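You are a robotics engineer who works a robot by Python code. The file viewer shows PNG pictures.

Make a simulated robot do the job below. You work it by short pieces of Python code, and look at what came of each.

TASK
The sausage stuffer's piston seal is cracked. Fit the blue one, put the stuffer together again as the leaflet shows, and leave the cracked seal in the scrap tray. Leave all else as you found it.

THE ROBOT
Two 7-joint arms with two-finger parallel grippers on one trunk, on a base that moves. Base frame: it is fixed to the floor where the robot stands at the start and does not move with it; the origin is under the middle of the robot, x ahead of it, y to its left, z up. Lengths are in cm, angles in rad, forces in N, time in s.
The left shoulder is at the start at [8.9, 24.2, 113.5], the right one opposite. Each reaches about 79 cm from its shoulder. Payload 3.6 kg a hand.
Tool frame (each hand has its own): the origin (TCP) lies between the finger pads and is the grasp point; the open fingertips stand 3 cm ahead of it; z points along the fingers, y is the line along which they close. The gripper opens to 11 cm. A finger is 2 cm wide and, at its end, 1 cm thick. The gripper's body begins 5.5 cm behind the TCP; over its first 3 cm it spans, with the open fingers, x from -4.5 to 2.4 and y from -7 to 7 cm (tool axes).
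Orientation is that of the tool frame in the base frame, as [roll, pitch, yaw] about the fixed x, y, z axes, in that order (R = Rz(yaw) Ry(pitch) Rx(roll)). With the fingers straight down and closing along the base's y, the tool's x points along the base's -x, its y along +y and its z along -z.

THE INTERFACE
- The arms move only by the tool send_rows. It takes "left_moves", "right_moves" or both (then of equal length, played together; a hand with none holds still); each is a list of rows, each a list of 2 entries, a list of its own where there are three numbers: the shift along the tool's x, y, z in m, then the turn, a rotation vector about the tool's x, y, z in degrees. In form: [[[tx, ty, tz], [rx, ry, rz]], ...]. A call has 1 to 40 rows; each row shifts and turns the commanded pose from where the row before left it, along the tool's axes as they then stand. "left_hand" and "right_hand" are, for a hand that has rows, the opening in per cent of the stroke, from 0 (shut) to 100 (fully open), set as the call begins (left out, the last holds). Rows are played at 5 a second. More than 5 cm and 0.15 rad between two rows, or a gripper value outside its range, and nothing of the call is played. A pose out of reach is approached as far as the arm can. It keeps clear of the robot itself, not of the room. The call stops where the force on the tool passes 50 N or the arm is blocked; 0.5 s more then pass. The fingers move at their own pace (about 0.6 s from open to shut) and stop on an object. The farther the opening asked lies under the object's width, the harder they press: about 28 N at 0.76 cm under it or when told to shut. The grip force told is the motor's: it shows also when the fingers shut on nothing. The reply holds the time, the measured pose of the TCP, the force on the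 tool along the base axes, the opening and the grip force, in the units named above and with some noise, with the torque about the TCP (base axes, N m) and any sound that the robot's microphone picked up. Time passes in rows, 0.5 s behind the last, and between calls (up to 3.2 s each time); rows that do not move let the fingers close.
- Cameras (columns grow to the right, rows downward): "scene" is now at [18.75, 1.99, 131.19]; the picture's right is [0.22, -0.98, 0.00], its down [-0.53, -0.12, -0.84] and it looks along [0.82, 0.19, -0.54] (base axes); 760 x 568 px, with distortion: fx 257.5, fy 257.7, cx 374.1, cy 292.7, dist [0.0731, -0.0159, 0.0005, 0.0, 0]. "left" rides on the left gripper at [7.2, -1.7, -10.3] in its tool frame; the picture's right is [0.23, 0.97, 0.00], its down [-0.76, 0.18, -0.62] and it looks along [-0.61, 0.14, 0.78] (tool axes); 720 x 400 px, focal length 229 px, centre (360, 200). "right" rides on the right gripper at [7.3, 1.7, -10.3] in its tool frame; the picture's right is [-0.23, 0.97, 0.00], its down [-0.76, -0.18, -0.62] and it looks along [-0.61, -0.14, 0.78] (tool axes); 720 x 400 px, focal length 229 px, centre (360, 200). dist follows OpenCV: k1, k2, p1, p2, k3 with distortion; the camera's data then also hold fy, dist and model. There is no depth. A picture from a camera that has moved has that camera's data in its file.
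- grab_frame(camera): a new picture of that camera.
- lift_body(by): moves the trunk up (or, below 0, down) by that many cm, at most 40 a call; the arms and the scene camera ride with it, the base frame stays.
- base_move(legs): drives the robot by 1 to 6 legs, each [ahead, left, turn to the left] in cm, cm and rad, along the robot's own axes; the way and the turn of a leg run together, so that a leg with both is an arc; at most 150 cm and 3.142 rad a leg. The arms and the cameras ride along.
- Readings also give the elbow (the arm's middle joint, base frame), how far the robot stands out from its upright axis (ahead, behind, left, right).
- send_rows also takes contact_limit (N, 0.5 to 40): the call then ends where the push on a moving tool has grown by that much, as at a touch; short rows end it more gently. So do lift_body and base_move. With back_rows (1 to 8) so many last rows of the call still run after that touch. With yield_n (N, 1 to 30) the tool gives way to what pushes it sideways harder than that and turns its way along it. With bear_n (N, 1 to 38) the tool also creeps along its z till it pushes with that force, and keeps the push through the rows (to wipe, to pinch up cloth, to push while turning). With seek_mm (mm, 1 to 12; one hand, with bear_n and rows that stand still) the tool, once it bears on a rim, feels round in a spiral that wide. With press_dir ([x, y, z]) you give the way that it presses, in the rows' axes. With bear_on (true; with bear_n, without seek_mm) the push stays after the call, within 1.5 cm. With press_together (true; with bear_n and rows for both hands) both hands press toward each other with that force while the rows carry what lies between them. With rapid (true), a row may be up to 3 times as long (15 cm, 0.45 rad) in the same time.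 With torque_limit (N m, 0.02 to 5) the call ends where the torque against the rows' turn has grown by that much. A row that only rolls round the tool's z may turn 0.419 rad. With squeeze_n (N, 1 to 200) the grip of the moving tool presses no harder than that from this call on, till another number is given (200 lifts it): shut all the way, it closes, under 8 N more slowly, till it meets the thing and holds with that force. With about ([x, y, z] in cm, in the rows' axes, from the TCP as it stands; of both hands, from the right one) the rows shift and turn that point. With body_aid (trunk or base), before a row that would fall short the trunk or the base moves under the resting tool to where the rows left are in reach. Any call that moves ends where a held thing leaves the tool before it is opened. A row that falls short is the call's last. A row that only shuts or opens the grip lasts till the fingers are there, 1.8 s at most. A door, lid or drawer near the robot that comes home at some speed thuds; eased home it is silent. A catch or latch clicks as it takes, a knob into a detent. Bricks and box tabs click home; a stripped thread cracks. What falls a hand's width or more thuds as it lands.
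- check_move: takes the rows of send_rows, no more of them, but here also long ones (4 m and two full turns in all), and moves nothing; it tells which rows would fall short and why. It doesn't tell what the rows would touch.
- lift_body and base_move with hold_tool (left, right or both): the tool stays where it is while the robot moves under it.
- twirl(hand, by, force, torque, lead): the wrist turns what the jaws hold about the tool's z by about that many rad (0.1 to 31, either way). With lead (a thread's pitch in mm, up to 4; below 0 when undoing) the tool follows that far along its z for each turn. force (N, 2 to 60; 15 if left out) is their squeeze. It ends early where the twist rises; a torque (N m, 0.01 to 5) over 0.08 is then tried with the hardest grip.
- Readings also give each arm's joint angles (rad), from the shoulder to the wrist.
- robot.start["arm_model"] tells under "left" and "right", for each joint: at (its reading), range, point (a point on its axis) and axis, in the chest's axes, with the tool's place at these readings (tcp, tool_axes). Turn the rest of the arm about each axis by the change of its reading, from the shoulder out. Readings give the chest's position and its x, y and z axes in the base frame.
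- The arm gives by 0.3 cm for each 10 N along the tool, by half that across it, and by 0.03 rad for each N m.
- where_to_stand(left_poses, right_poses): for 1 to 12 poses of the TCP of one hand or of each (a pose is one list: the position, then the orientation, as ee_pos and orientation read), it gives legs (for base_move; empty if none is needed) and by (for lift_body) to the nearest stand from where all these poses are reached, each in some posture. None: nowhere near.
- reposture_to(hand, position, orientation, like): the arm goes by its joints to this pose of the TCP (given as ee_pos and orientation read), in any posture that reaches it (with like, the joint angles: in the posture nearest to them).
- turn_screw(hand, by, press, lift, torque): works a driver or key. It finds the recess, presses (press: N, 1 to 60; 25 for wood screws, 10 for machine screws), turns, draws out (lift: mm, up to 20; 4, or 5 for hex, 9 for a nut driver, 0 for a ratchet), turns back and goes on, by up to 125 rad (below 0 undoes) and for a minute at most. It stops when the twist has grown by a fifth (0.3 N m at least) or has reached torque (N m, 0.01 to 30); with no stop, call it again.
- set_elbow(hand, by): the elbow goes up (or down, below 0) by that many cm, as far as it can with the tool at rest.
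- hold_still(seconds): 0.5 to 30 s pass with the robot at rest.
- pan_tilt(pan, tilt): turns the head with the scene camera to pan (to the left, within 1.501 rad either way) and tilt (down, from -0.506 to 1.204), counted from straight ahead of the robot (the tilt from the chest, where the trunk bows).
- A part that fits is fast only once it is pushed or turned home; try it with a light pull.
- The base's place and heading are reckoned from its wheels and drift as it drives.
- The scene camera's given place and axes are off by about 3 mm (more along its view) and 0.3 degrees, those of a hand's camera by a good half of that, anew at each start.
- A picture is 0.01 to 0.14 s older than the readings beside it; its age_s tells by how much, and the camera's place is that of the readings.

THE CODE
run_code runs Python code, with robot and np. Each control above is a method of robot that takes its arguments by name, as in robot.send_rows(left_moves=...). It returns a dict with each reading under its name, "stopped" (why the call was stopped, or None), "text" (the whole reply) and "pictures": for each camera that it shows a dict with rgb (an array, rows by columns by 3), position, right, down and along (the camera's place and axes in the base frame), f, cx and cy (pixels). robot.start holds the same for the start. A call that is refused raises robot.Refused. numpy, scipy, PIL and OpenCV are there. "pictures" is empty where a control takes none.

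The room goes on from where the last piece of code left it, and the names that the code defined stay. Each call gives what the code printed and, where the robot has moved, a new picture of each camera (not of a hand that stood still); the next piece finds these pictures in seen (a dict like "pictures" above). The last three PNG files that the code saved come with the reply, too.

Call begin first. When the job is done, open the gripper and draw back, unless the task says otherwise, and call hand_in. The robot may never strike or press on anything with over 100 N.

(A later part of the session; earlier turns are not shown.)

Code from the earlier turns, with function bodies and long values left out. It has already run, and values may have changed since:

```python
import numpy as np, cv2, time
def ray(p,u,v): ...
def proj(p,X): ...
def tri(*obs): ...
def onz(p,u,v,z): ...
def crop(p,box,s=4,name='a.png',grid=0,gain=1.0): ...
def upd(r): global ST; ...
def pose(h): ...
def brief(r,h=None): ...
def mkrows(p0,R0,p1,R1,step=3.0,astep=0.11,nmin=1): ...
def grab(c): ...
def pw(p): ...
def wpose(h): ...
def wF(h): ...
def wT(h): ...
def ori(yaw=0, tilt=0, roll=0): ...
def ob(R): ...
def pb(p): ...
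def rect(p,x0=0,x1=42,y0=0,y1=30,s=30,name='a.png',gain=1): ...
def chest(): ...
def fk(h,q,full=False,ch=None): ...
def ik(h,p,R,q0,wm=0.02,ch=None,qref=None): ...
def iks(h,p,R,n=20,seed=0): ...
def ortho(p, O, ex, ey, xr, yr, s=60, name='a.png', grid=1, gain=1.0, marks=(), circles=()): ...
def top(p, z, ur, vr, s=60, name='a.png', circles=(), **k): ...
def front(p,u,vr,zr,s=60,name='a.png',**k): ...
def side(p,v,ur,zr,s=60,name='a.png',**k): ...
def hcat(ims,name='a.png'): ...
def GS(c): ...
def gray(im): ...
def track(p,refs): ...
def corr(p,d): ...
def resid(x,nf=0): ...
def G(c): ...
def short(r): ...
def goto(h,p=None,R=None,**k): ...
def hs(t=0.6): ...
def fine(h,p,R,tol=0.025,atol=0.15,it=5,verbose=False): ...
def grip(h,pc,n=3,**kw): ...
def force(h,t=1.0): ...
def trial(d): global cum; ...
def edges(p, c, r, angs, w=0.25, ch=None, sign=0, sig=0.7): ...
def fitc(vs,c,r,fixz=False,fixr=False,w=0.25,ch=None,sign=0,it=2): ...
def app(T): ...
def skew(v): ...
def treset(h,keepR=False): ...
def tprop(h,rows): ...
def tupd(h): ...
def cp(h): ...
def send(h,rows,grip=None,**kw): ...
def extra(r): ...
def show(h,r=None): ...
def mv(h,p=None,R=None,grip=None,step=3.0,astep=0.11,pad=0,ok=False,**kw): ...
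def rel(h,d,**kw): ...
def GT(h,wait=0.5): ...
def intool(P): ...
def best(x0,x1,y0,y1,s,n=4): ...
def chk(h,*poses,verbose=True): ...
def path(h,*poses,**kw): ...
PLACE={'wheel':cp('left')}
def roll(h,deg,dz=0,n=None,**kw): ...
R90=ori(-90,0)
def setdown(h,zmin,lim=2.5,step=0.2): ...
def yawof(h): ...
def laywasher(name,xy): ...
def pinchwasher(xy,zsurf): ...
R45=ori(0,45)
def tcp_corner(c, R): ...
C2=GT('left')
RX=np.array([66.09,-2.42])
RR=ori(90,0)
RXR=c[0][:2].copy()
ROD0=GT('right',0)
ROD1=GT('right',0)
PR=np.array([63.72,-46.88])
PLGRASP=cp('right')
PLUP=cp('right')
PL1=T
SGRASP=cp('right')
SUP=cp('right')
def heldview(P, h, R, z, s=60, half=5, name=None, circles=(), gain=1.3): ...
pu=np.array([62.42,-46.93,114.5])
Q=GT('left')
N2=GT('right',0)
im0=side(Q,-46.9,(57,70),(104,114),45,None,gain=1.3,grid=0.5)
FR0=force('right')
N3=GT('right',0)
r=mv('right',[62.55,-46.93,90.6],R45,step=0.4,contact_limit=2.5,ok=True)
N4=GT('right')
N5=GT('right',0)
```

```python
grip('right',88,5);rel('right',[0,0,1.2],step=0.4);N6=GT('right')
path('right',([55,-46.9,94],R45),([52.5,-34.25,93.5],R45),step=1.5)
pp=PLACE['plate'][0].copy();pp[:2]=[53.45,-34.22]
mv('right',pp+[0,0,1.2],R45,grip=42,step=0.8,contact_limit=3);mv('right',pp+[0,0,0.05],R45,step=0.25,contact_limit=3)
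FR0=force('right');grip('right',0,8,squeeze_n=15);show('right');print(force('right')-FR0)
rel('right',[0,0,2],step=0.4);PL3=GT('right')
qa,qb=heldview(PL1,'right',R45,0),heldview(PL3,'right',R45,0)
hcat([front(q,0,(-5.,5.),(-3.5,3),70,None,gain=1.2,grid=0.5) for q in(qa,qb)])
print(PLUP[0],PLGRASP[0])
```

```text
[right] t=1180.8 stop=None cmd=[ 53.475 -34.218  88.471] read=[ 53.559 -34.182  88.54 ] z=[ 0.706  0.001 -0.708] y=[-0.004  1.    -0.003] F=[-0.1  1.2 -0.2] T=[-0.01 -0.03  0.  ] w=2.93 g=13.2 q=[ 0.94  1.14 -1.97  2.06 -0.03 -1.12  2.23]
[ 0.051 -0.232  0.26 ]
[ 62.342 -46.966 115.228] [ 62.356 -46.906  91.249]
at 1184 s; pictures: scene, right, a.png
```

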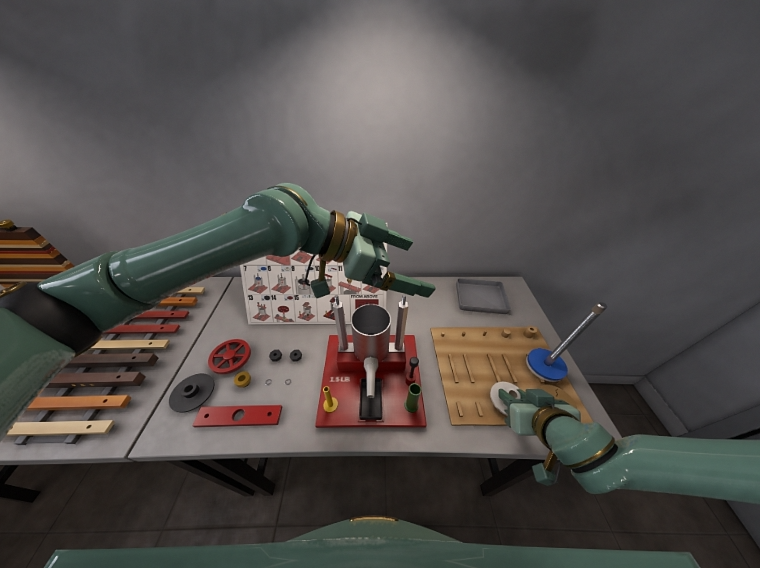

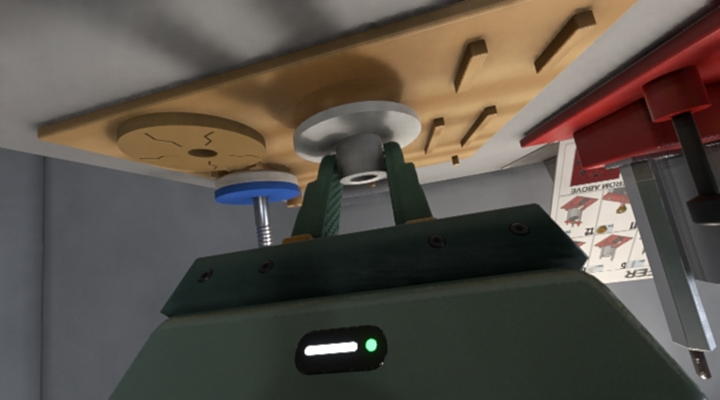

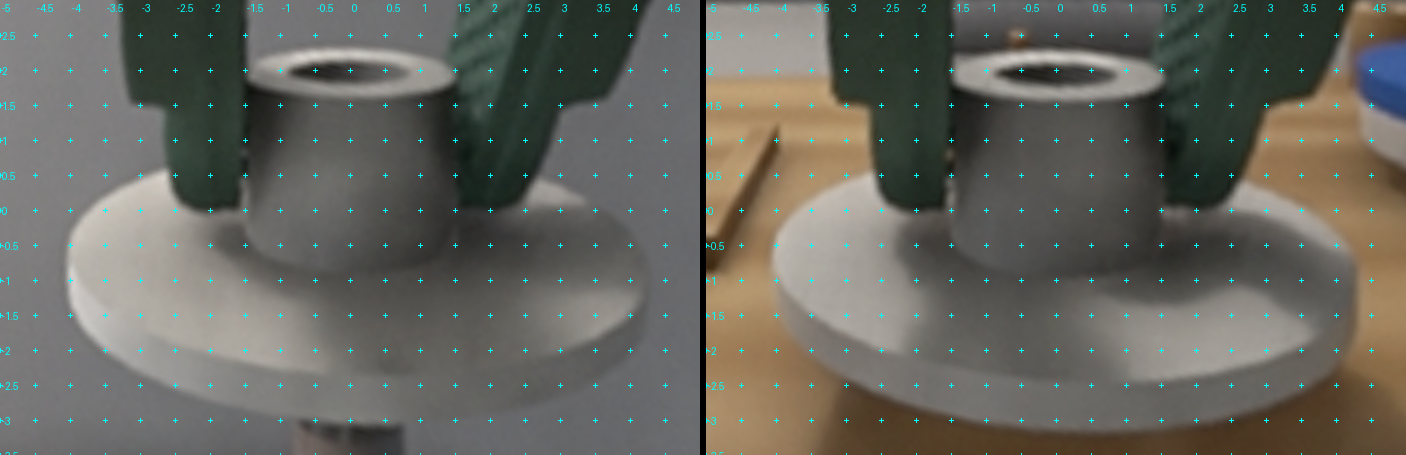

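```python
pu=np.array([62.43,-46.93,115.0])
path('right',([58,-34.2,100],R45),([62.3,-34.5,115.2],R45),(pu,R45),step=1.5)
FR0=force('right');N1=GT('right',0)
r=mv('right',[pu[0],pu[1],109.3],R45,step=0.15,contact_limit=2.0,ok=True);show('right',r);print(force('right')-FR0)
N2=GT('right',0)
ims=[front(q,63.72,(-52,-42),(103,114),42,None,gain=1.3,grid=1) for q in(N1,N2)]
if not r['stopped']:
    r=mv('right',[pu[0],pu[1],92.2],R45,step=0.4,contact_limit=2.5,ok=True);show('right',r)
    if not r['stopped']: setdown('right',90.6,lim=2.5,step=0.1)
    N3=GT('right');ims.append(front(N3,63.72,(-52,-42),(83,94),42,None,gain=1.3))
hcat(ims)
```

```text
[right] t=1199.6 stop=None cmd=[ 62.375 -46.94  109.297] read=[ 62.234 -46.964 109.29 ] z=[ 0.705  0.004 -0.709] y=[-0.006  1.    -0.001] F=[0.3 0.6 0.1] T=[-0.03  0.02  0.03] w=2.93 g=13.6 q=[ 1.44  1.6  -1.72  2.11  0.99 -0.77  1.1 ]
[ 0.659 -0.243  0.   ]
[right] t=1210.2 stop=None cmd=[ 62.284 -46.892  92.257] read=[ 62.103 -46.762  92.26 ] z=[ 0.705  0.001 -0.709] y=[-0.006  1.    -0.004] F=[ 0.8 -0.5 -0.5] T=[-0.02  0.01 -0.02] w=2.93 g=13.4 q=[ 1.14  1.31 -1.91  1.78  0.06 -0.52  1.84]
[right] t=1213.3 stop=stopped in row 13 (right hand): the force on the tool changed by as much as was asked; the commanded pose now lies on the row's line, as far along as the tool got cmd=[ 62.175 -46.916  91.25 ] read=[ 62.175 -46.916  91.25 ] z=[ 0.705  0.002 -0.709] y=[-0.006  1.    -0.003] F=[ 0.1 -1.3 -0.1] T=[ 0.01  0.06 -0.01] w=2.93 g=13.6 q=[ 1.1   1.29 -1.89  1.74  0.01 -0.51  1.88]
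    stopped in row 13 (right hand) : the force on the tool changed by as much as was asked; the commanded pose now lies on the row's line, as far along as the tool got
at 1214 s; pictures: scene, right, a.png
```

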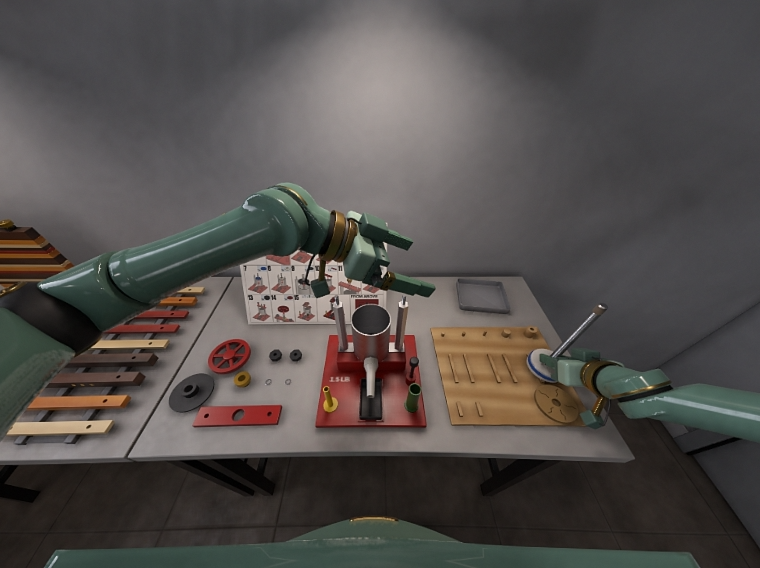

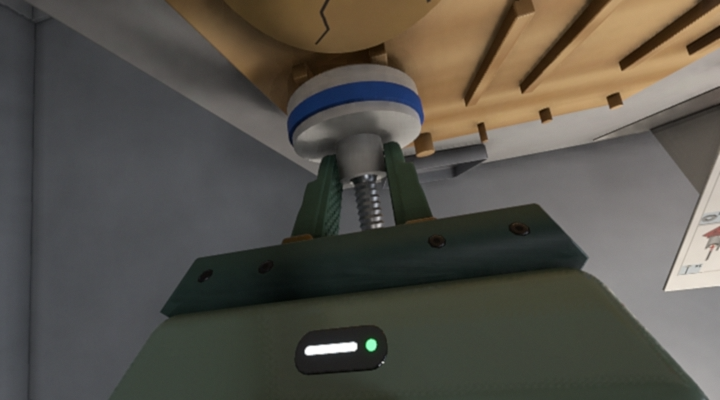

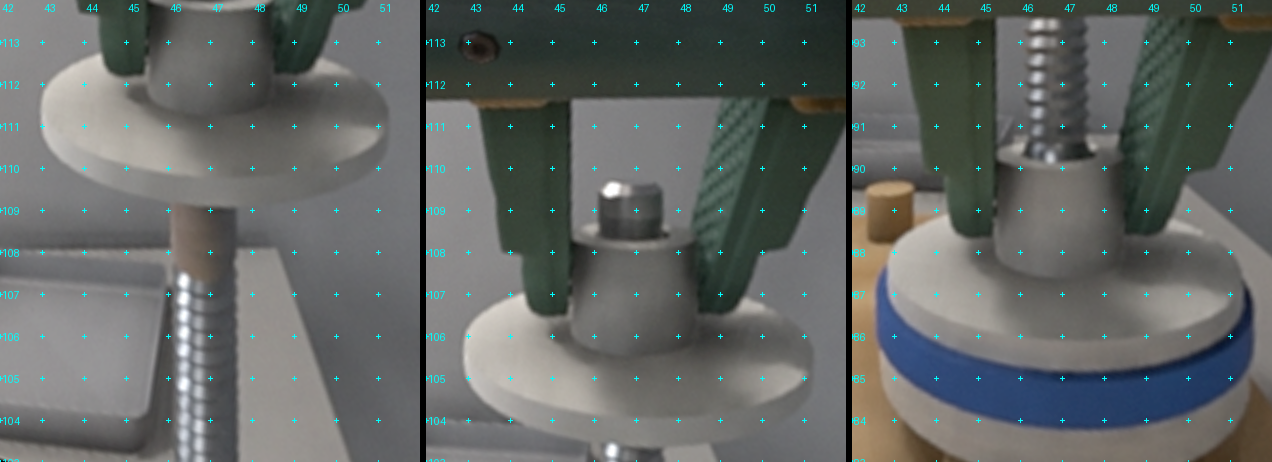

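```python
r=rel('right',[0,0,-0.5],step=0.08,contact_limit=8,ok=True);show('right',r);print(force('right')-FR0)
grip('right',45,5);rel('right',[0,0,0.8],step=0.4);mv('right',[55,-46.9,94],R45,step=1.2)
N6=GT('right')
path('right',([55,-47,106],ori(10,35)),([56,-47,116],ori(45,10)),([*PR,115],RR),grip=30)
T=GT('right');c=fitc([(T,np.r_[0:360:10])],[*PR,109.4],0.62,fixz=True,w=0.3);print(c)
hcat([front(N6,63.7,(-52.5,-41.5),(83,93),55,None,gain=1.3),top(T,109.4,(61.7,65.7),(-48.8,-44.8),100,None,grid=0.5,circles=[(*c[0][:2],0.8)])])
```

```text
[right] t=1215.5 stop=stopped in row 6 (right hand): the force on the tool changed by as much as was asked; the commanded pose now lies on the row's line, as far along as the tool got cmd=[ 62.153 -46.921  91.21 ] read=[ 62.153 -46.921  91.21 ] z=[ 0.708  0.001 -0.707] y=[-0.004  1.    -0.003] F=[-0.4 -0.3  1.3] T=[ 0.03 -0.06 -0.03] w=2.93 g=13.2 q=[ 1.09  1.29 -1.88  1.74  0.   -0.51  1.89]
    stopped in row 6 (right hand) : the force on the tool changed by as much as was asked; the commanded pose now lies on the row's line, as far along as the tool got
[-1.275 -0.076  1.77 ]
(array([ 63.502, -46.877, 109.4  ]), 0.62, 0.004, 36)
at 1227 s; pictures: scene, right, a.png
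```

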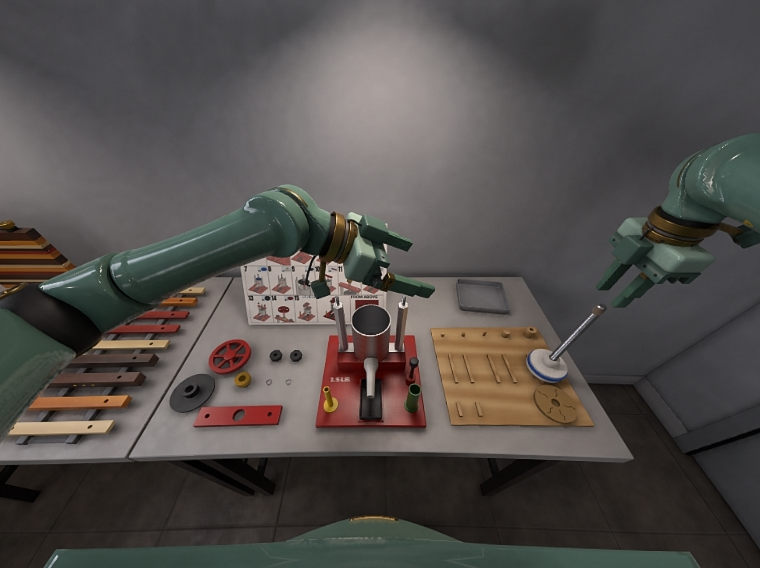

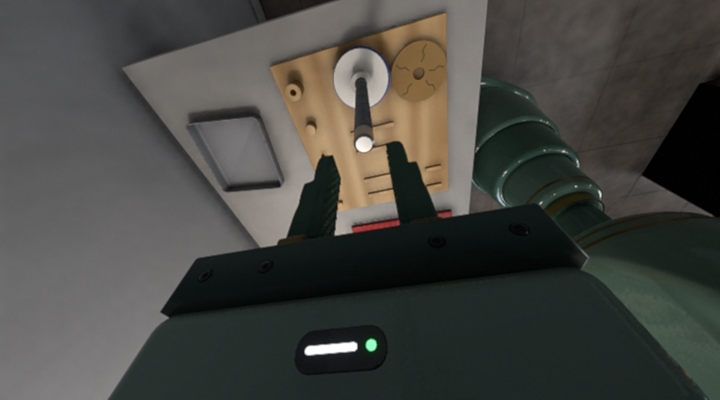

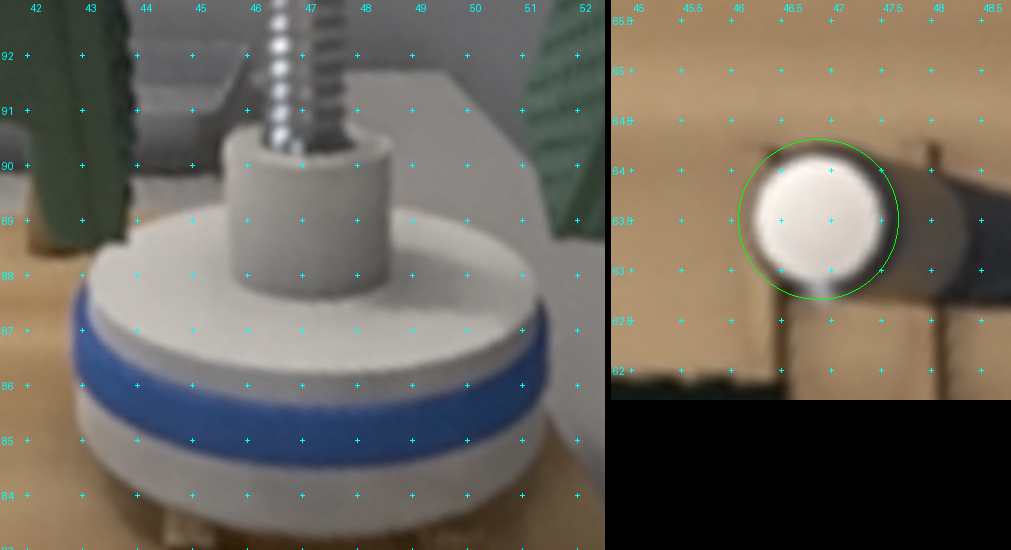

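```python
path('left',([58,10,120],ori(-60,55)),([56,15,111],ori(-45,50)))
PR2=c[0][:2].copy()
mv('right',[*PR2,108.35],RR,step=1,contact_limit=3)
FR0=force('right');grip('right',0,8,squeeze_n=200);show('right');print(force('right')-FR0)
rel('right',[0,0,3],step=0.4);ROD2=GT('right')
path('right',([62,-44,124],RR),([55,-22,128],RR),([55,-2.4,128],RR),([*RXR,127.3],RR),step=1.5)
mv('right',[*RXR,125.8],RR,step=0.4,contact_limit=3)
path('left',([55,6,108],ori(-20,48)),([56,-2.4,106.5],R45))
Q=GT('left');T=GT('right',0)
hcat([front(Q,66.1,(-9,4),(98,110),55,None,gain=1.5,grid=0.5),top(T,103.5,(60,72),(-8.5,3.5),55,None,gain=1.2,grid=0.5)])
print(fitc([(intool(t),np.r_[100:260:5]) for t in (ROD1,)],[0,0,20.3],4.1,fixz=True,w=0.4,ch=(1,1,1),sign=-1),fitc([(intool(t),np.r_[100:260:5]) for t in (T,)],[0,0,20.3],4.1,fixz=True,w=0.4,ch=(1,1,1),sign=-1))
```

```text
[right] t=1237.1 stop=None cmd=[ 63.525 -46.905 108.304] read=[ 63.604 -46.997 108.2  ] z=[-0.004 -0.001 -1.   ] y=[-1.    -0.001  0.004] F=[-0.3 -0.   0.3] T=[ 0.02 -0.05  0.  ] w=1.58 g=27.9 q=[ 1.17  1.16 -1.12  1.58  2.04 -1.96 -0.56]
[ 0.628 -0.016  0.77 ]
5 left hand would fall short: row 2, 3 (row 2: joint 4 at its end (1 is at the shoulder); short by 3.2 cm and 0.14 rad; another posture of the arm reaches the last pose; with body_aid the robot looks for a place from which the rows are in reach)
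Traceback (most recent call last):
  File "code89", line 9, in <module>
    path('left',([55,6,108],ori(-20,48)),([56,-2.4,106.5],R45))
    ~~~~^^^^^^^^^^^^^^^^^^^^^^^^^^^^^^^^^^^^^^^^^^^^^^^^^^^^^^^
  File "code35", line 10, in path
    if not chk(h,*poses,verbose=False): raise RuntimeError('path not in reach')
                                        ^^^^^^^^^^^^^^^^^^^^^^^^^^^^^^^^^^^^^^^
RuntimeError: path not in reach
at 1254 s; pictures: scene, right, left
```

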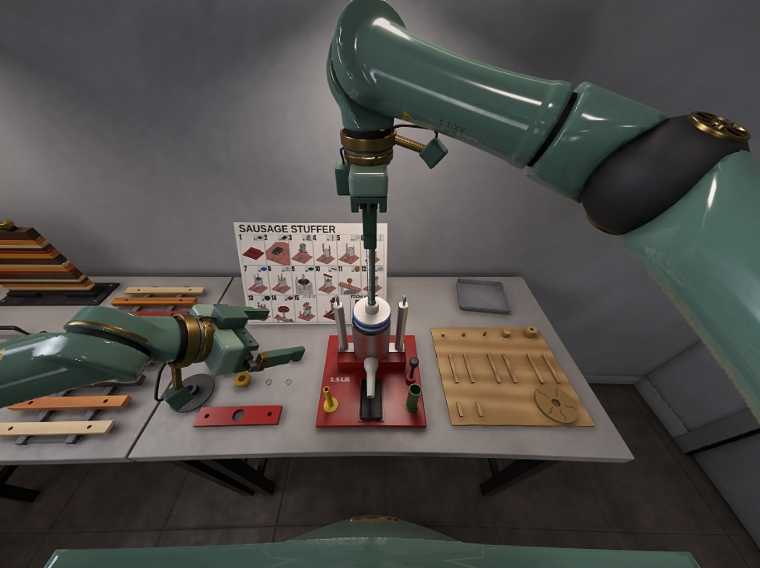

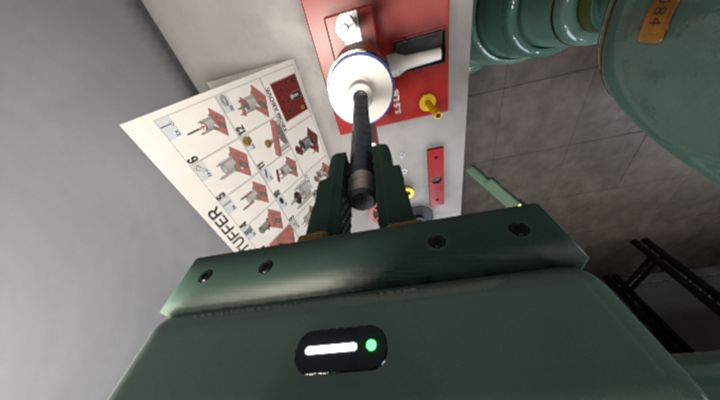

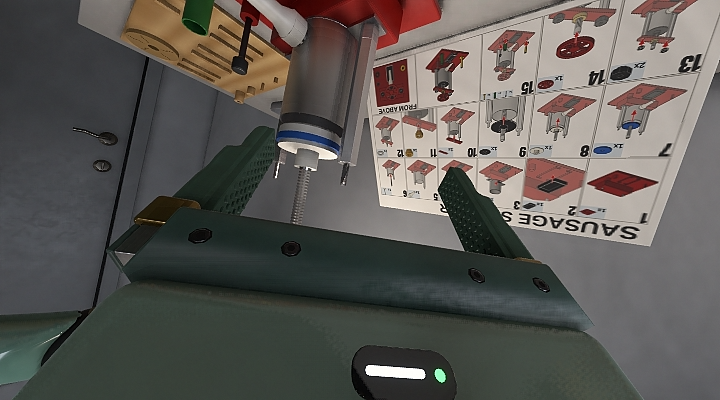

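```python
Qa=GT('left')
path('left',([56.5,9,107],ori(-25,38)),([57,-2.4,107],R45),step=1.5,contact_limit=4)
Qb=GT('left');T=GT('right',0)
def axview(Q,c,zr,half=6,s=55,gain=1.5):
    d=np.r_[c,0]-Q['position'];d[2]=0;d/=np.linalg.norm(d);e=np.array([d[1],-d[0],0])
    print('right of picture =',e);return ortho(Q,[*c,0],e,[0,0,1],(-half,half),zr,s,None,grid=0.5,gain=gain)
hcat([axview(Qa,RX,(99,109)),axview(Qb,RX,(99,109))],'a.png')
hcat([top(t,z,(60,72),(-8.5,3.5),55,None,gain=1.0,grid=0.5) for t,z in((ROD1,107),(T,105.5))],'b.png')
```

```text
right of picture = [-0.778 -0.629  0.   ]
right of picture = [ 0.087 -0.996  0.   ]
at 1263 s; pictures: scene, left, a.png, b.png
```

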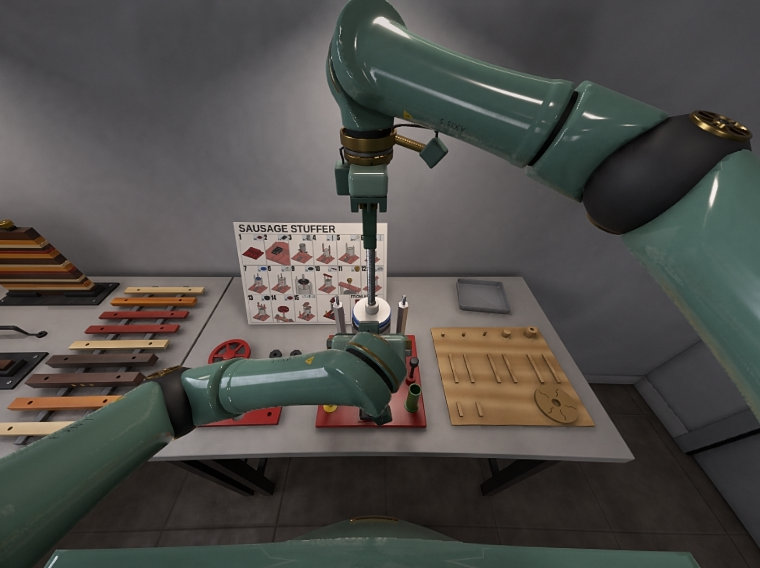

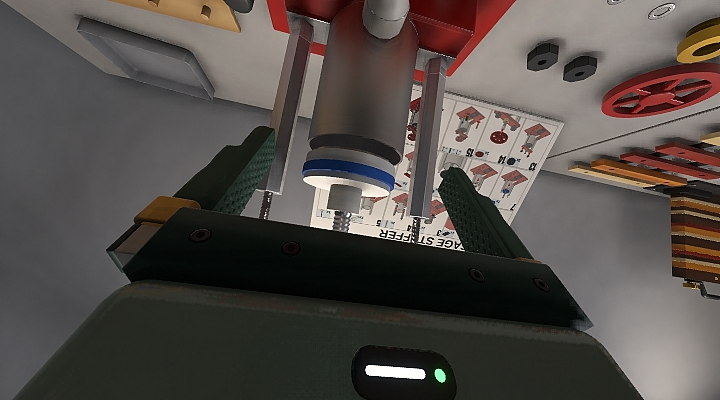

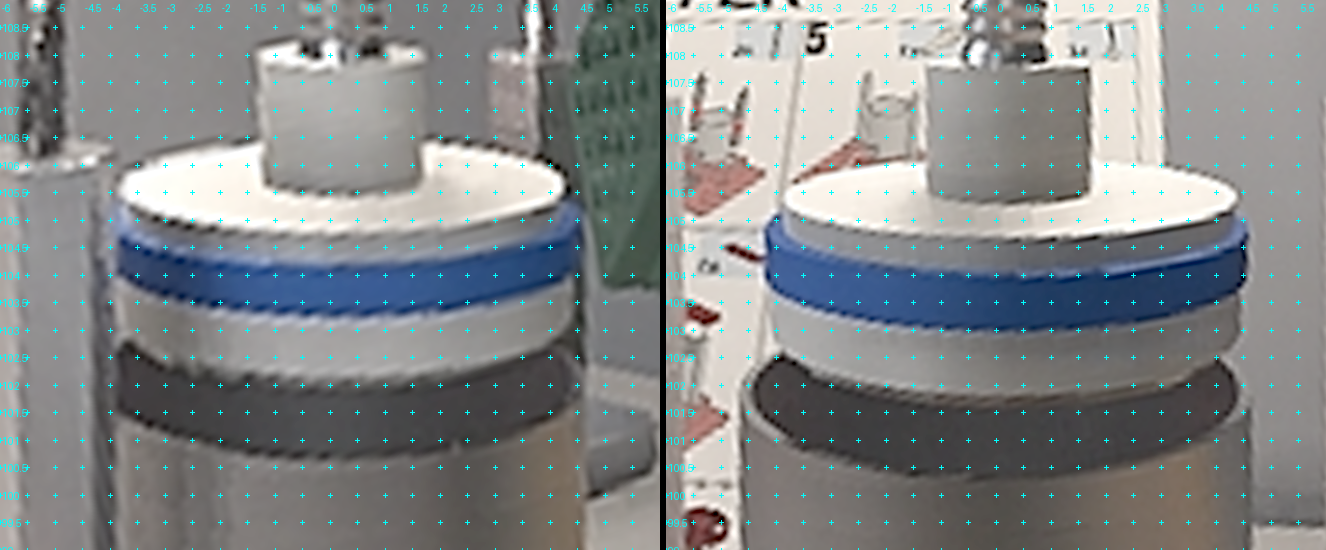

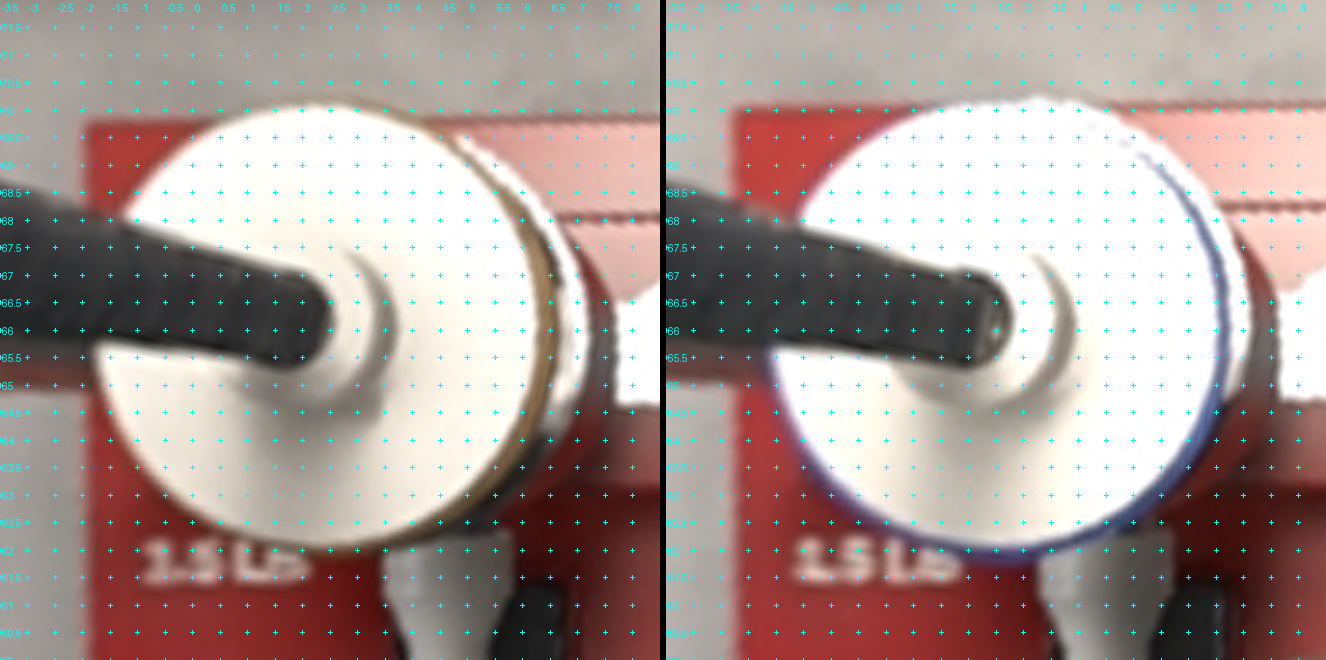

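```python
rel('right',[0.02,0.23,-0.5],step=0.2,contact_limit=3)
FR0=force('right');Q1=GT('left',0);ims=[axview(Q1,RX,(99,109),s=40)]
for dz in(-1.2,-1.0,-1.0):
    r=rel('right',[0,0,dz],step=0.1,contact_limit=3,ok=True);print(r['stopped'],force('right')-FR0,cp('right')[0])
    ims.append(axview(GT('left',0),RX,(99,109),s=40))
    if r['stopped']:break
hcat(ims[:2],'a.png');hcat(ims[2:],'b.png') if len(ims)>2 else None
```

```text
right of picture = [ 0.088 -0.996  0.   ]
None [-0.051  0.004 -0.11 ] [ 66.075  -2.156 124.1  ]
right of picture = [ 0.088 -0.996  0.   ]
None [ 0.31 -0.23  0.67] [ 66.075  -2.156 123.1  ]
right of picture = [ 0.088 -0.996  0.   ]
None [-0.07  -0.333  0.84 ] [ 66.082  -2.248 122.197]
right of picture = [ 0.088 -0.996  0.   ]
at 1276 s; pictures: scene, right, a.png, b.png
```

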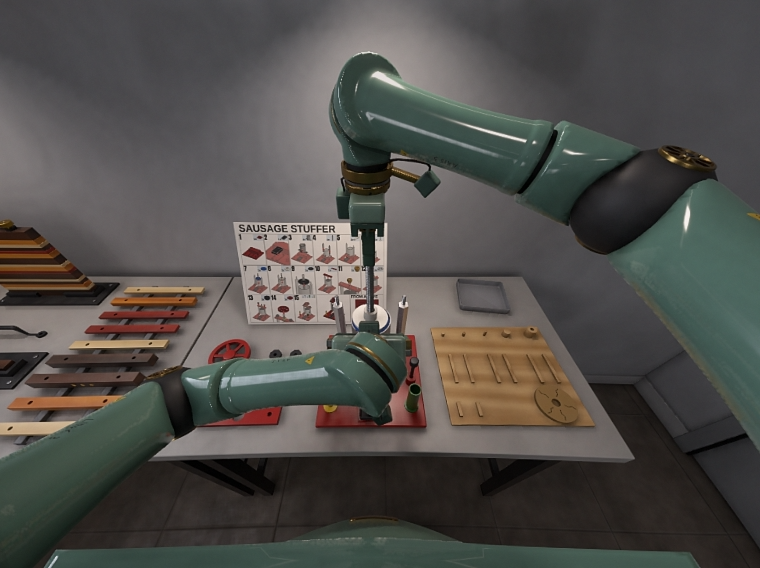

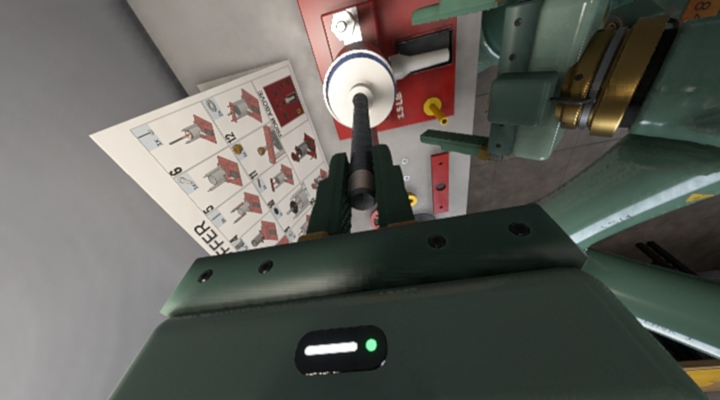

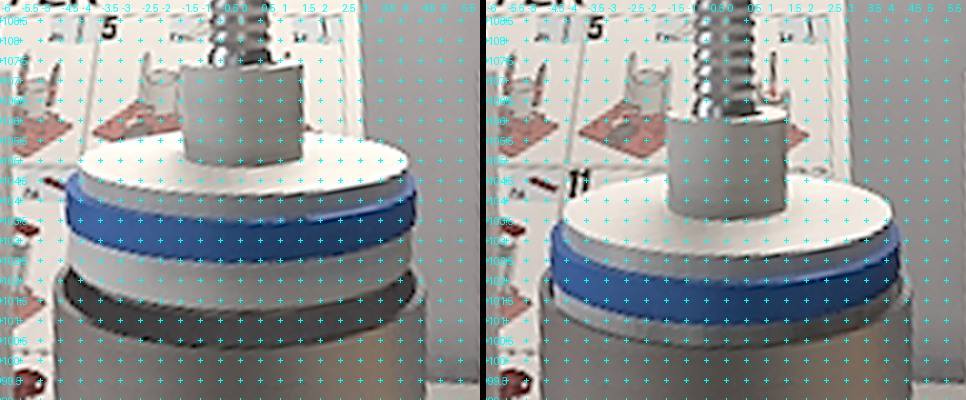

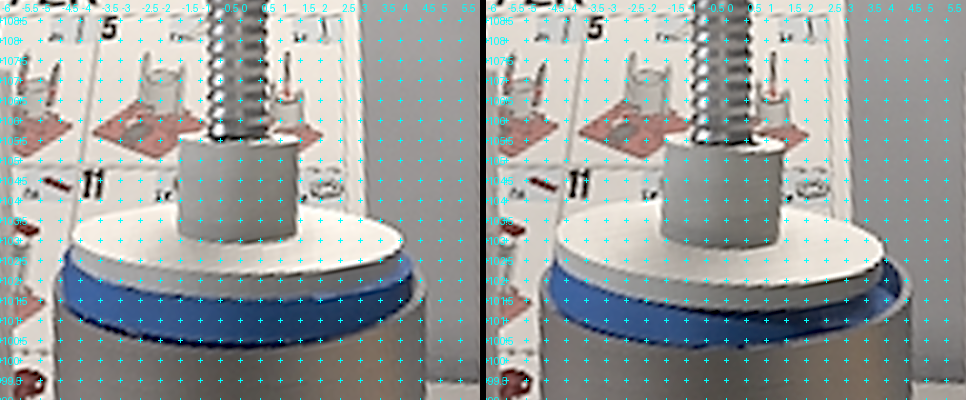

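```python
Tc=GT('right')
rel('right',[0,0,1.4],step=0.15,contact_limit=4)
rel('right',[0.12,-0.12,0.0],step=0.1,contact_limit=3)
Q1=GT('left');T=GT('right',0)
hcat([axview(Q1,RX,(99.5,106),s=70,half=5.2),top(T,102.6,(60.7,71.5),(-7.8,3),62,None,gain=0.6,grid=0.5)],'a.png')
top(Tc,102.2,(60.7,71.5),(-7.8,3),62,'b.png',gain=0.6,grid=0.5)
```

```text
right of picture = [ 0.088 -0.996  0.   ]
at 1280 s; pictures: scene, right, a.png, b.png
```

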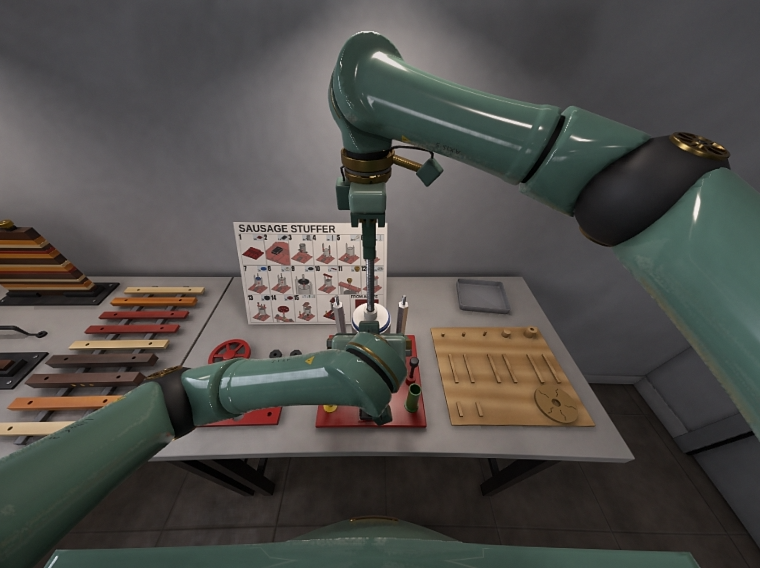

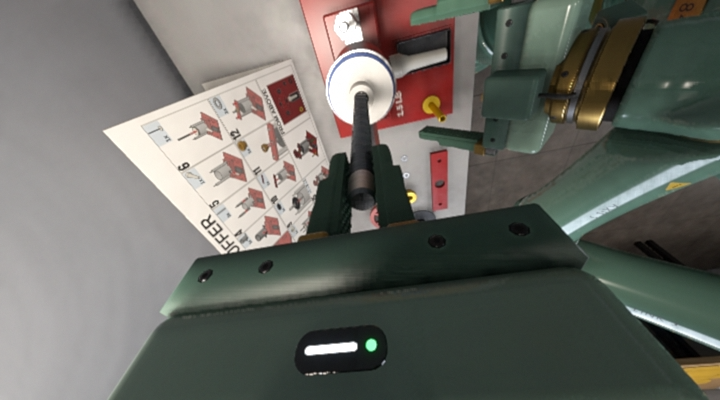

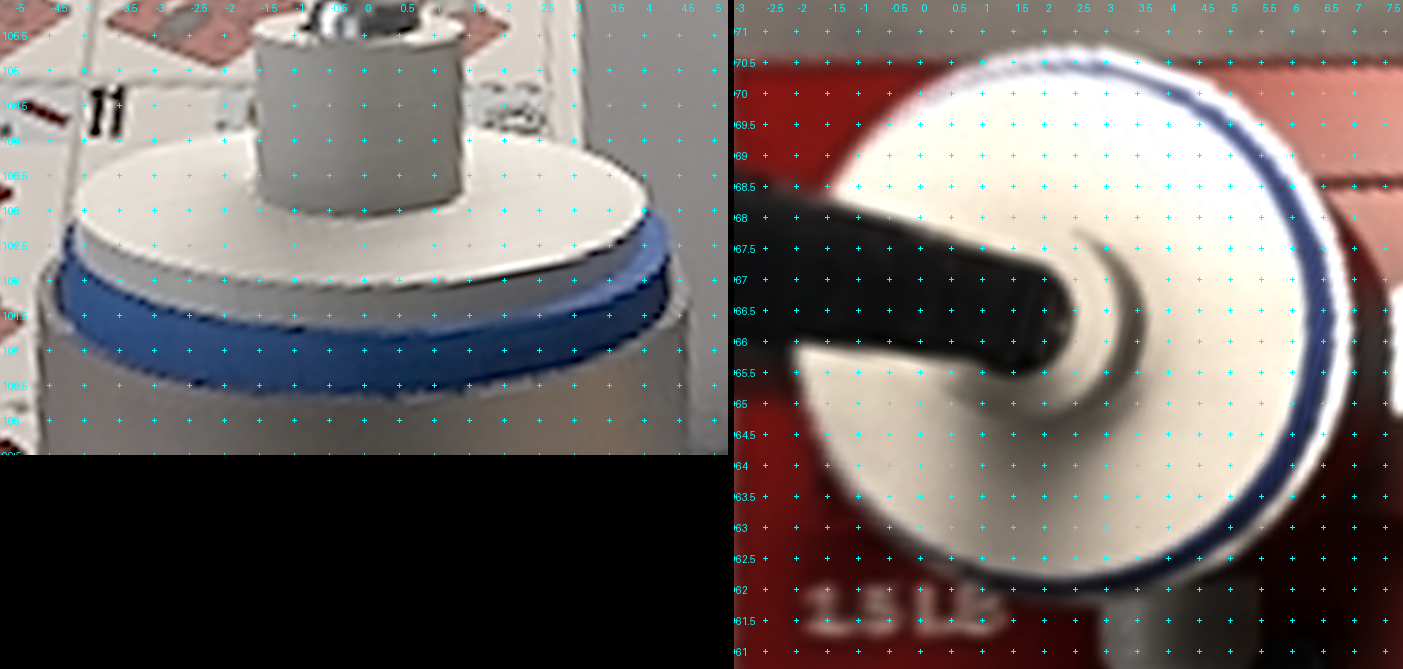

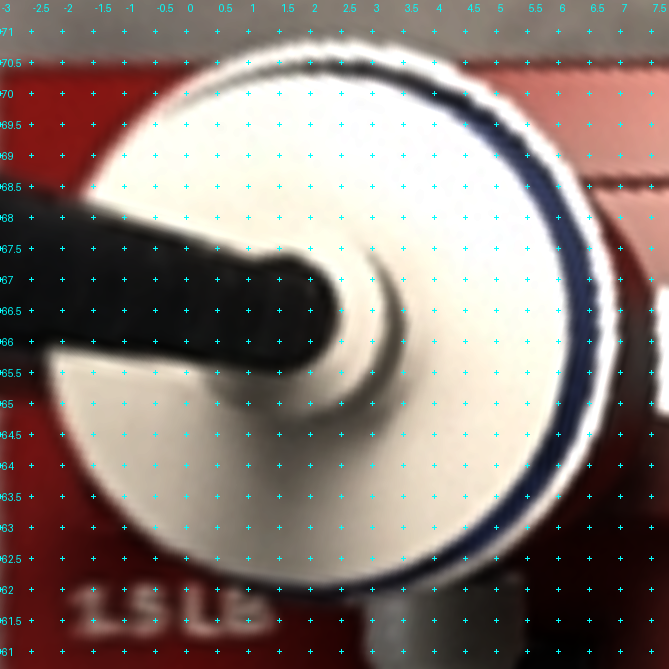

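```python
ims=[]
for dz in(-0.7,-0.8):
    r=rel('right',[0,0,dz],step=0.1,contact_limit=3,ok=True);print(r['stopped'],force('right')-FR0,cp('right')[0])
    ims.append(axview(GT('left',0),RX,(99.5,106),s=62,half=5.2))
    if r['stopped']:break
hcat(ims)
```

```text
None [-0.394 -0.151 -0.07 ] [ 66.202  -2.368 122.897]
right of picture = [ 0.088 -0.996  0.   ]
None [-0.351 -0.298 -0.04 ] [ 66.202  -2.368 122.097]
right of picture = [ 0.088 -0.996  0.   ]
at 1286 s; pictures: scene, right, a.png
```

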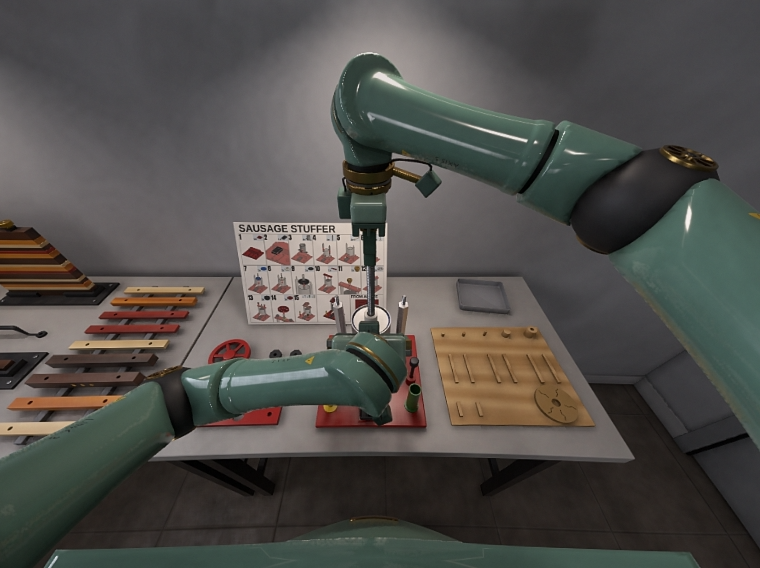

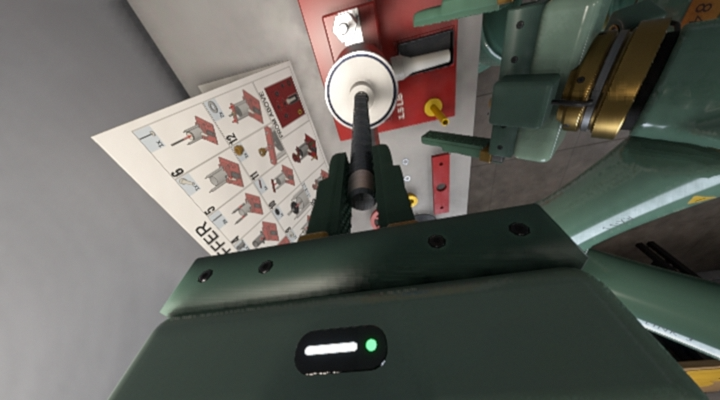

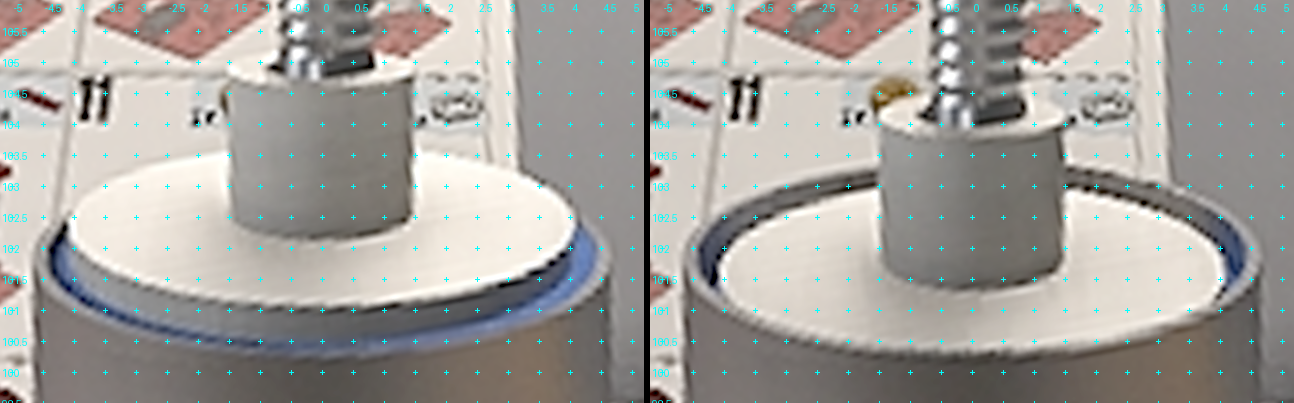

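```python
path('left',([56.5,9,107],ori(-25,38)),([57,20,106],ori(-25,38)))
r=mv('right',[66.15,-2.38,114.2],RR,step=0.3,contact_limit=3,ok=True);show('right',r);print(force('right')-FR0)
r=setdown('right',112.8,lim=6,step=0.1);print(force('right'))
T=GT('right',0)
hcat([top(t,93.1,(60.5,71.5),(-8,3),58,None,gain=1.5,circles=[(66.1,-2.4,4.05)]) for t in(ROD0,T)])
```

```text
[right] t=1294.4 stop=None cmd=[ 66.15  -2.38 114.2 ] read=[ 66.115  -2.378 114.02 ] z=[-0.003  0.002 -1.   ] y=[-1.     0.     0.003] F=[-0.  -0.1 -5.4] T=[-0.02  0.01  0.03] w=1.58 g=28.1 q=[ 1.56  0.12 -1.44  1.34  2.17 -2.07  0.33]
[-0.098 -0.284 -0.41 ]
[right] t=1298.9 stop=stopped in row 15 (right hand): the force on the tool changed by as much as was asked; the commanded pose now lies on the row's line, as far along as the tool got cmd=[ 66.118  -2.368 113.3  ] read=[ 66.118  -2.368 113.3  ] z=[-0.003  0.002 -1.   ] y=[-1.     0.     0.003] F=[ 0.5 -0.  -3.9] T=[0.   0.01 0.02] w=1.58 g=28.3 q=[ 1.54  0.12 -1.44  1.34  2.15 -2.05  0.32]
    stopped in row 15 (right hand) : the force on the tool changed by as much as was asked; the commanded pose now lies on the row's line, as far along as the tool got
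[-0.309  0.271 -4.33 ]
at 1300 s; pictures: scene, right, left, a.png
```

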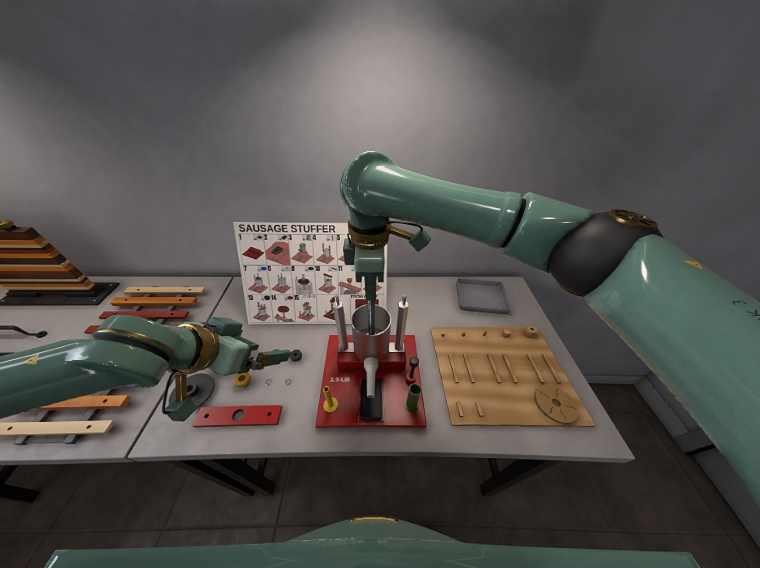

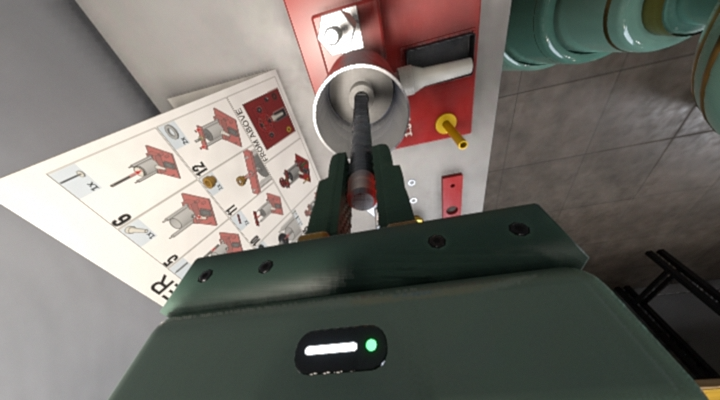

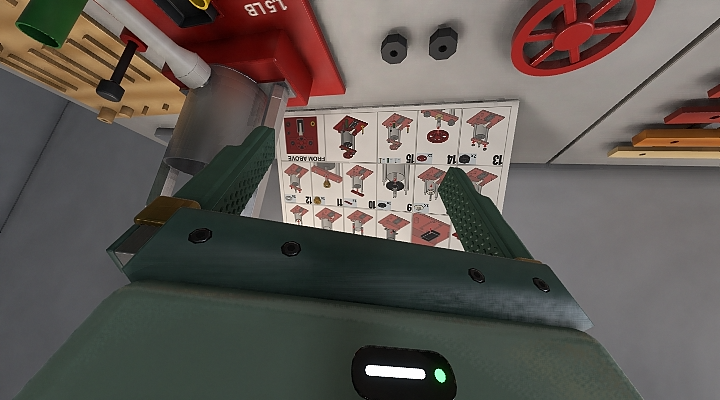

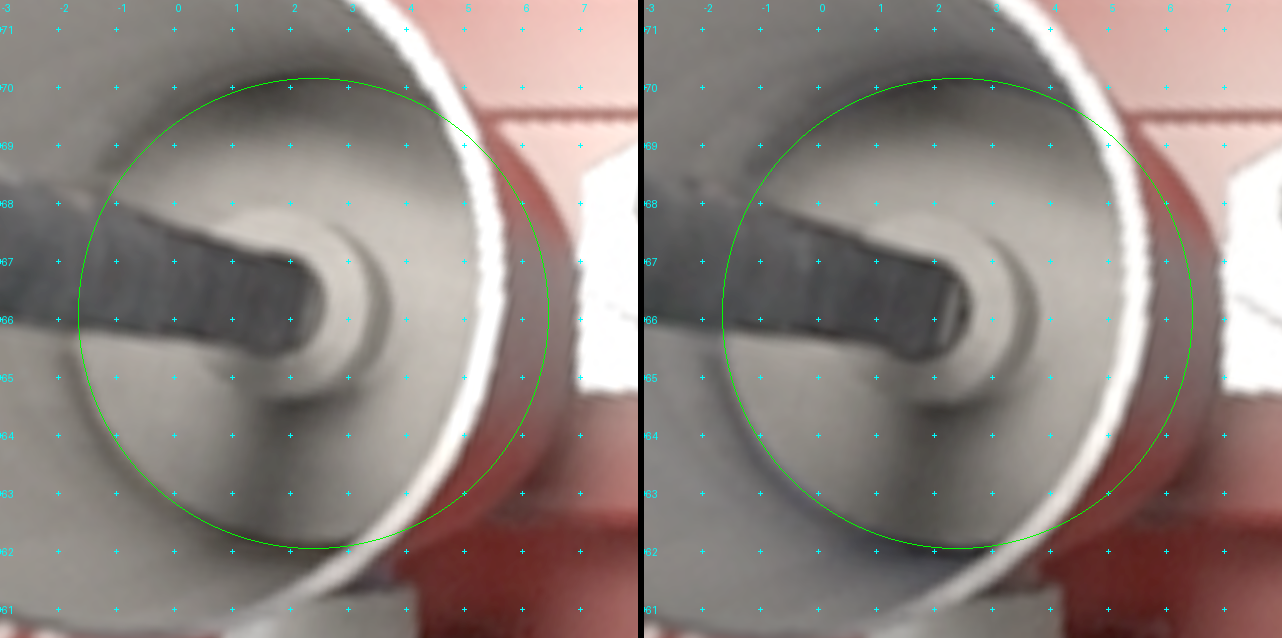

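```python
rel('right',[0,0,-0.12]);grip('right',30,5);rel('right',[0,0,7],step=1)
path('right',([60,-22,120],ori(65,25)),([57,-21,112],ori(52,68)),grip=100)
path('left',([60,18,120],ori(-50,15)),([66.1,-2.38,120],R90),grip=42)
T=GT('left');c=fitc([(T,np.r_[0:360:10])],[66.1,-2.38,114.55],0.62,fixz=True,w=0.2);print(c)
path('left',([69,-2.4,122],ori(0,0)));C3=GT('left')
hcat([top(t,93.1,(60.5,71.5),(-8,3),58,None,gain=1.5,circles=[(66.1,-2.4,4.05)]) for t in(C2,C3)],'a.png')
top(T,114.55,(64,68),(-4.4,-0.4),120,'b.png',grid=0.5,circles=[(*c[0][:2],0.8)])
```

```text
(array([ 66.037,  -2.45 , 114.55 ]), 0.64, 0.015, 35)
at 1316 s; pictures: scene, right, left, a.png, b.png
```

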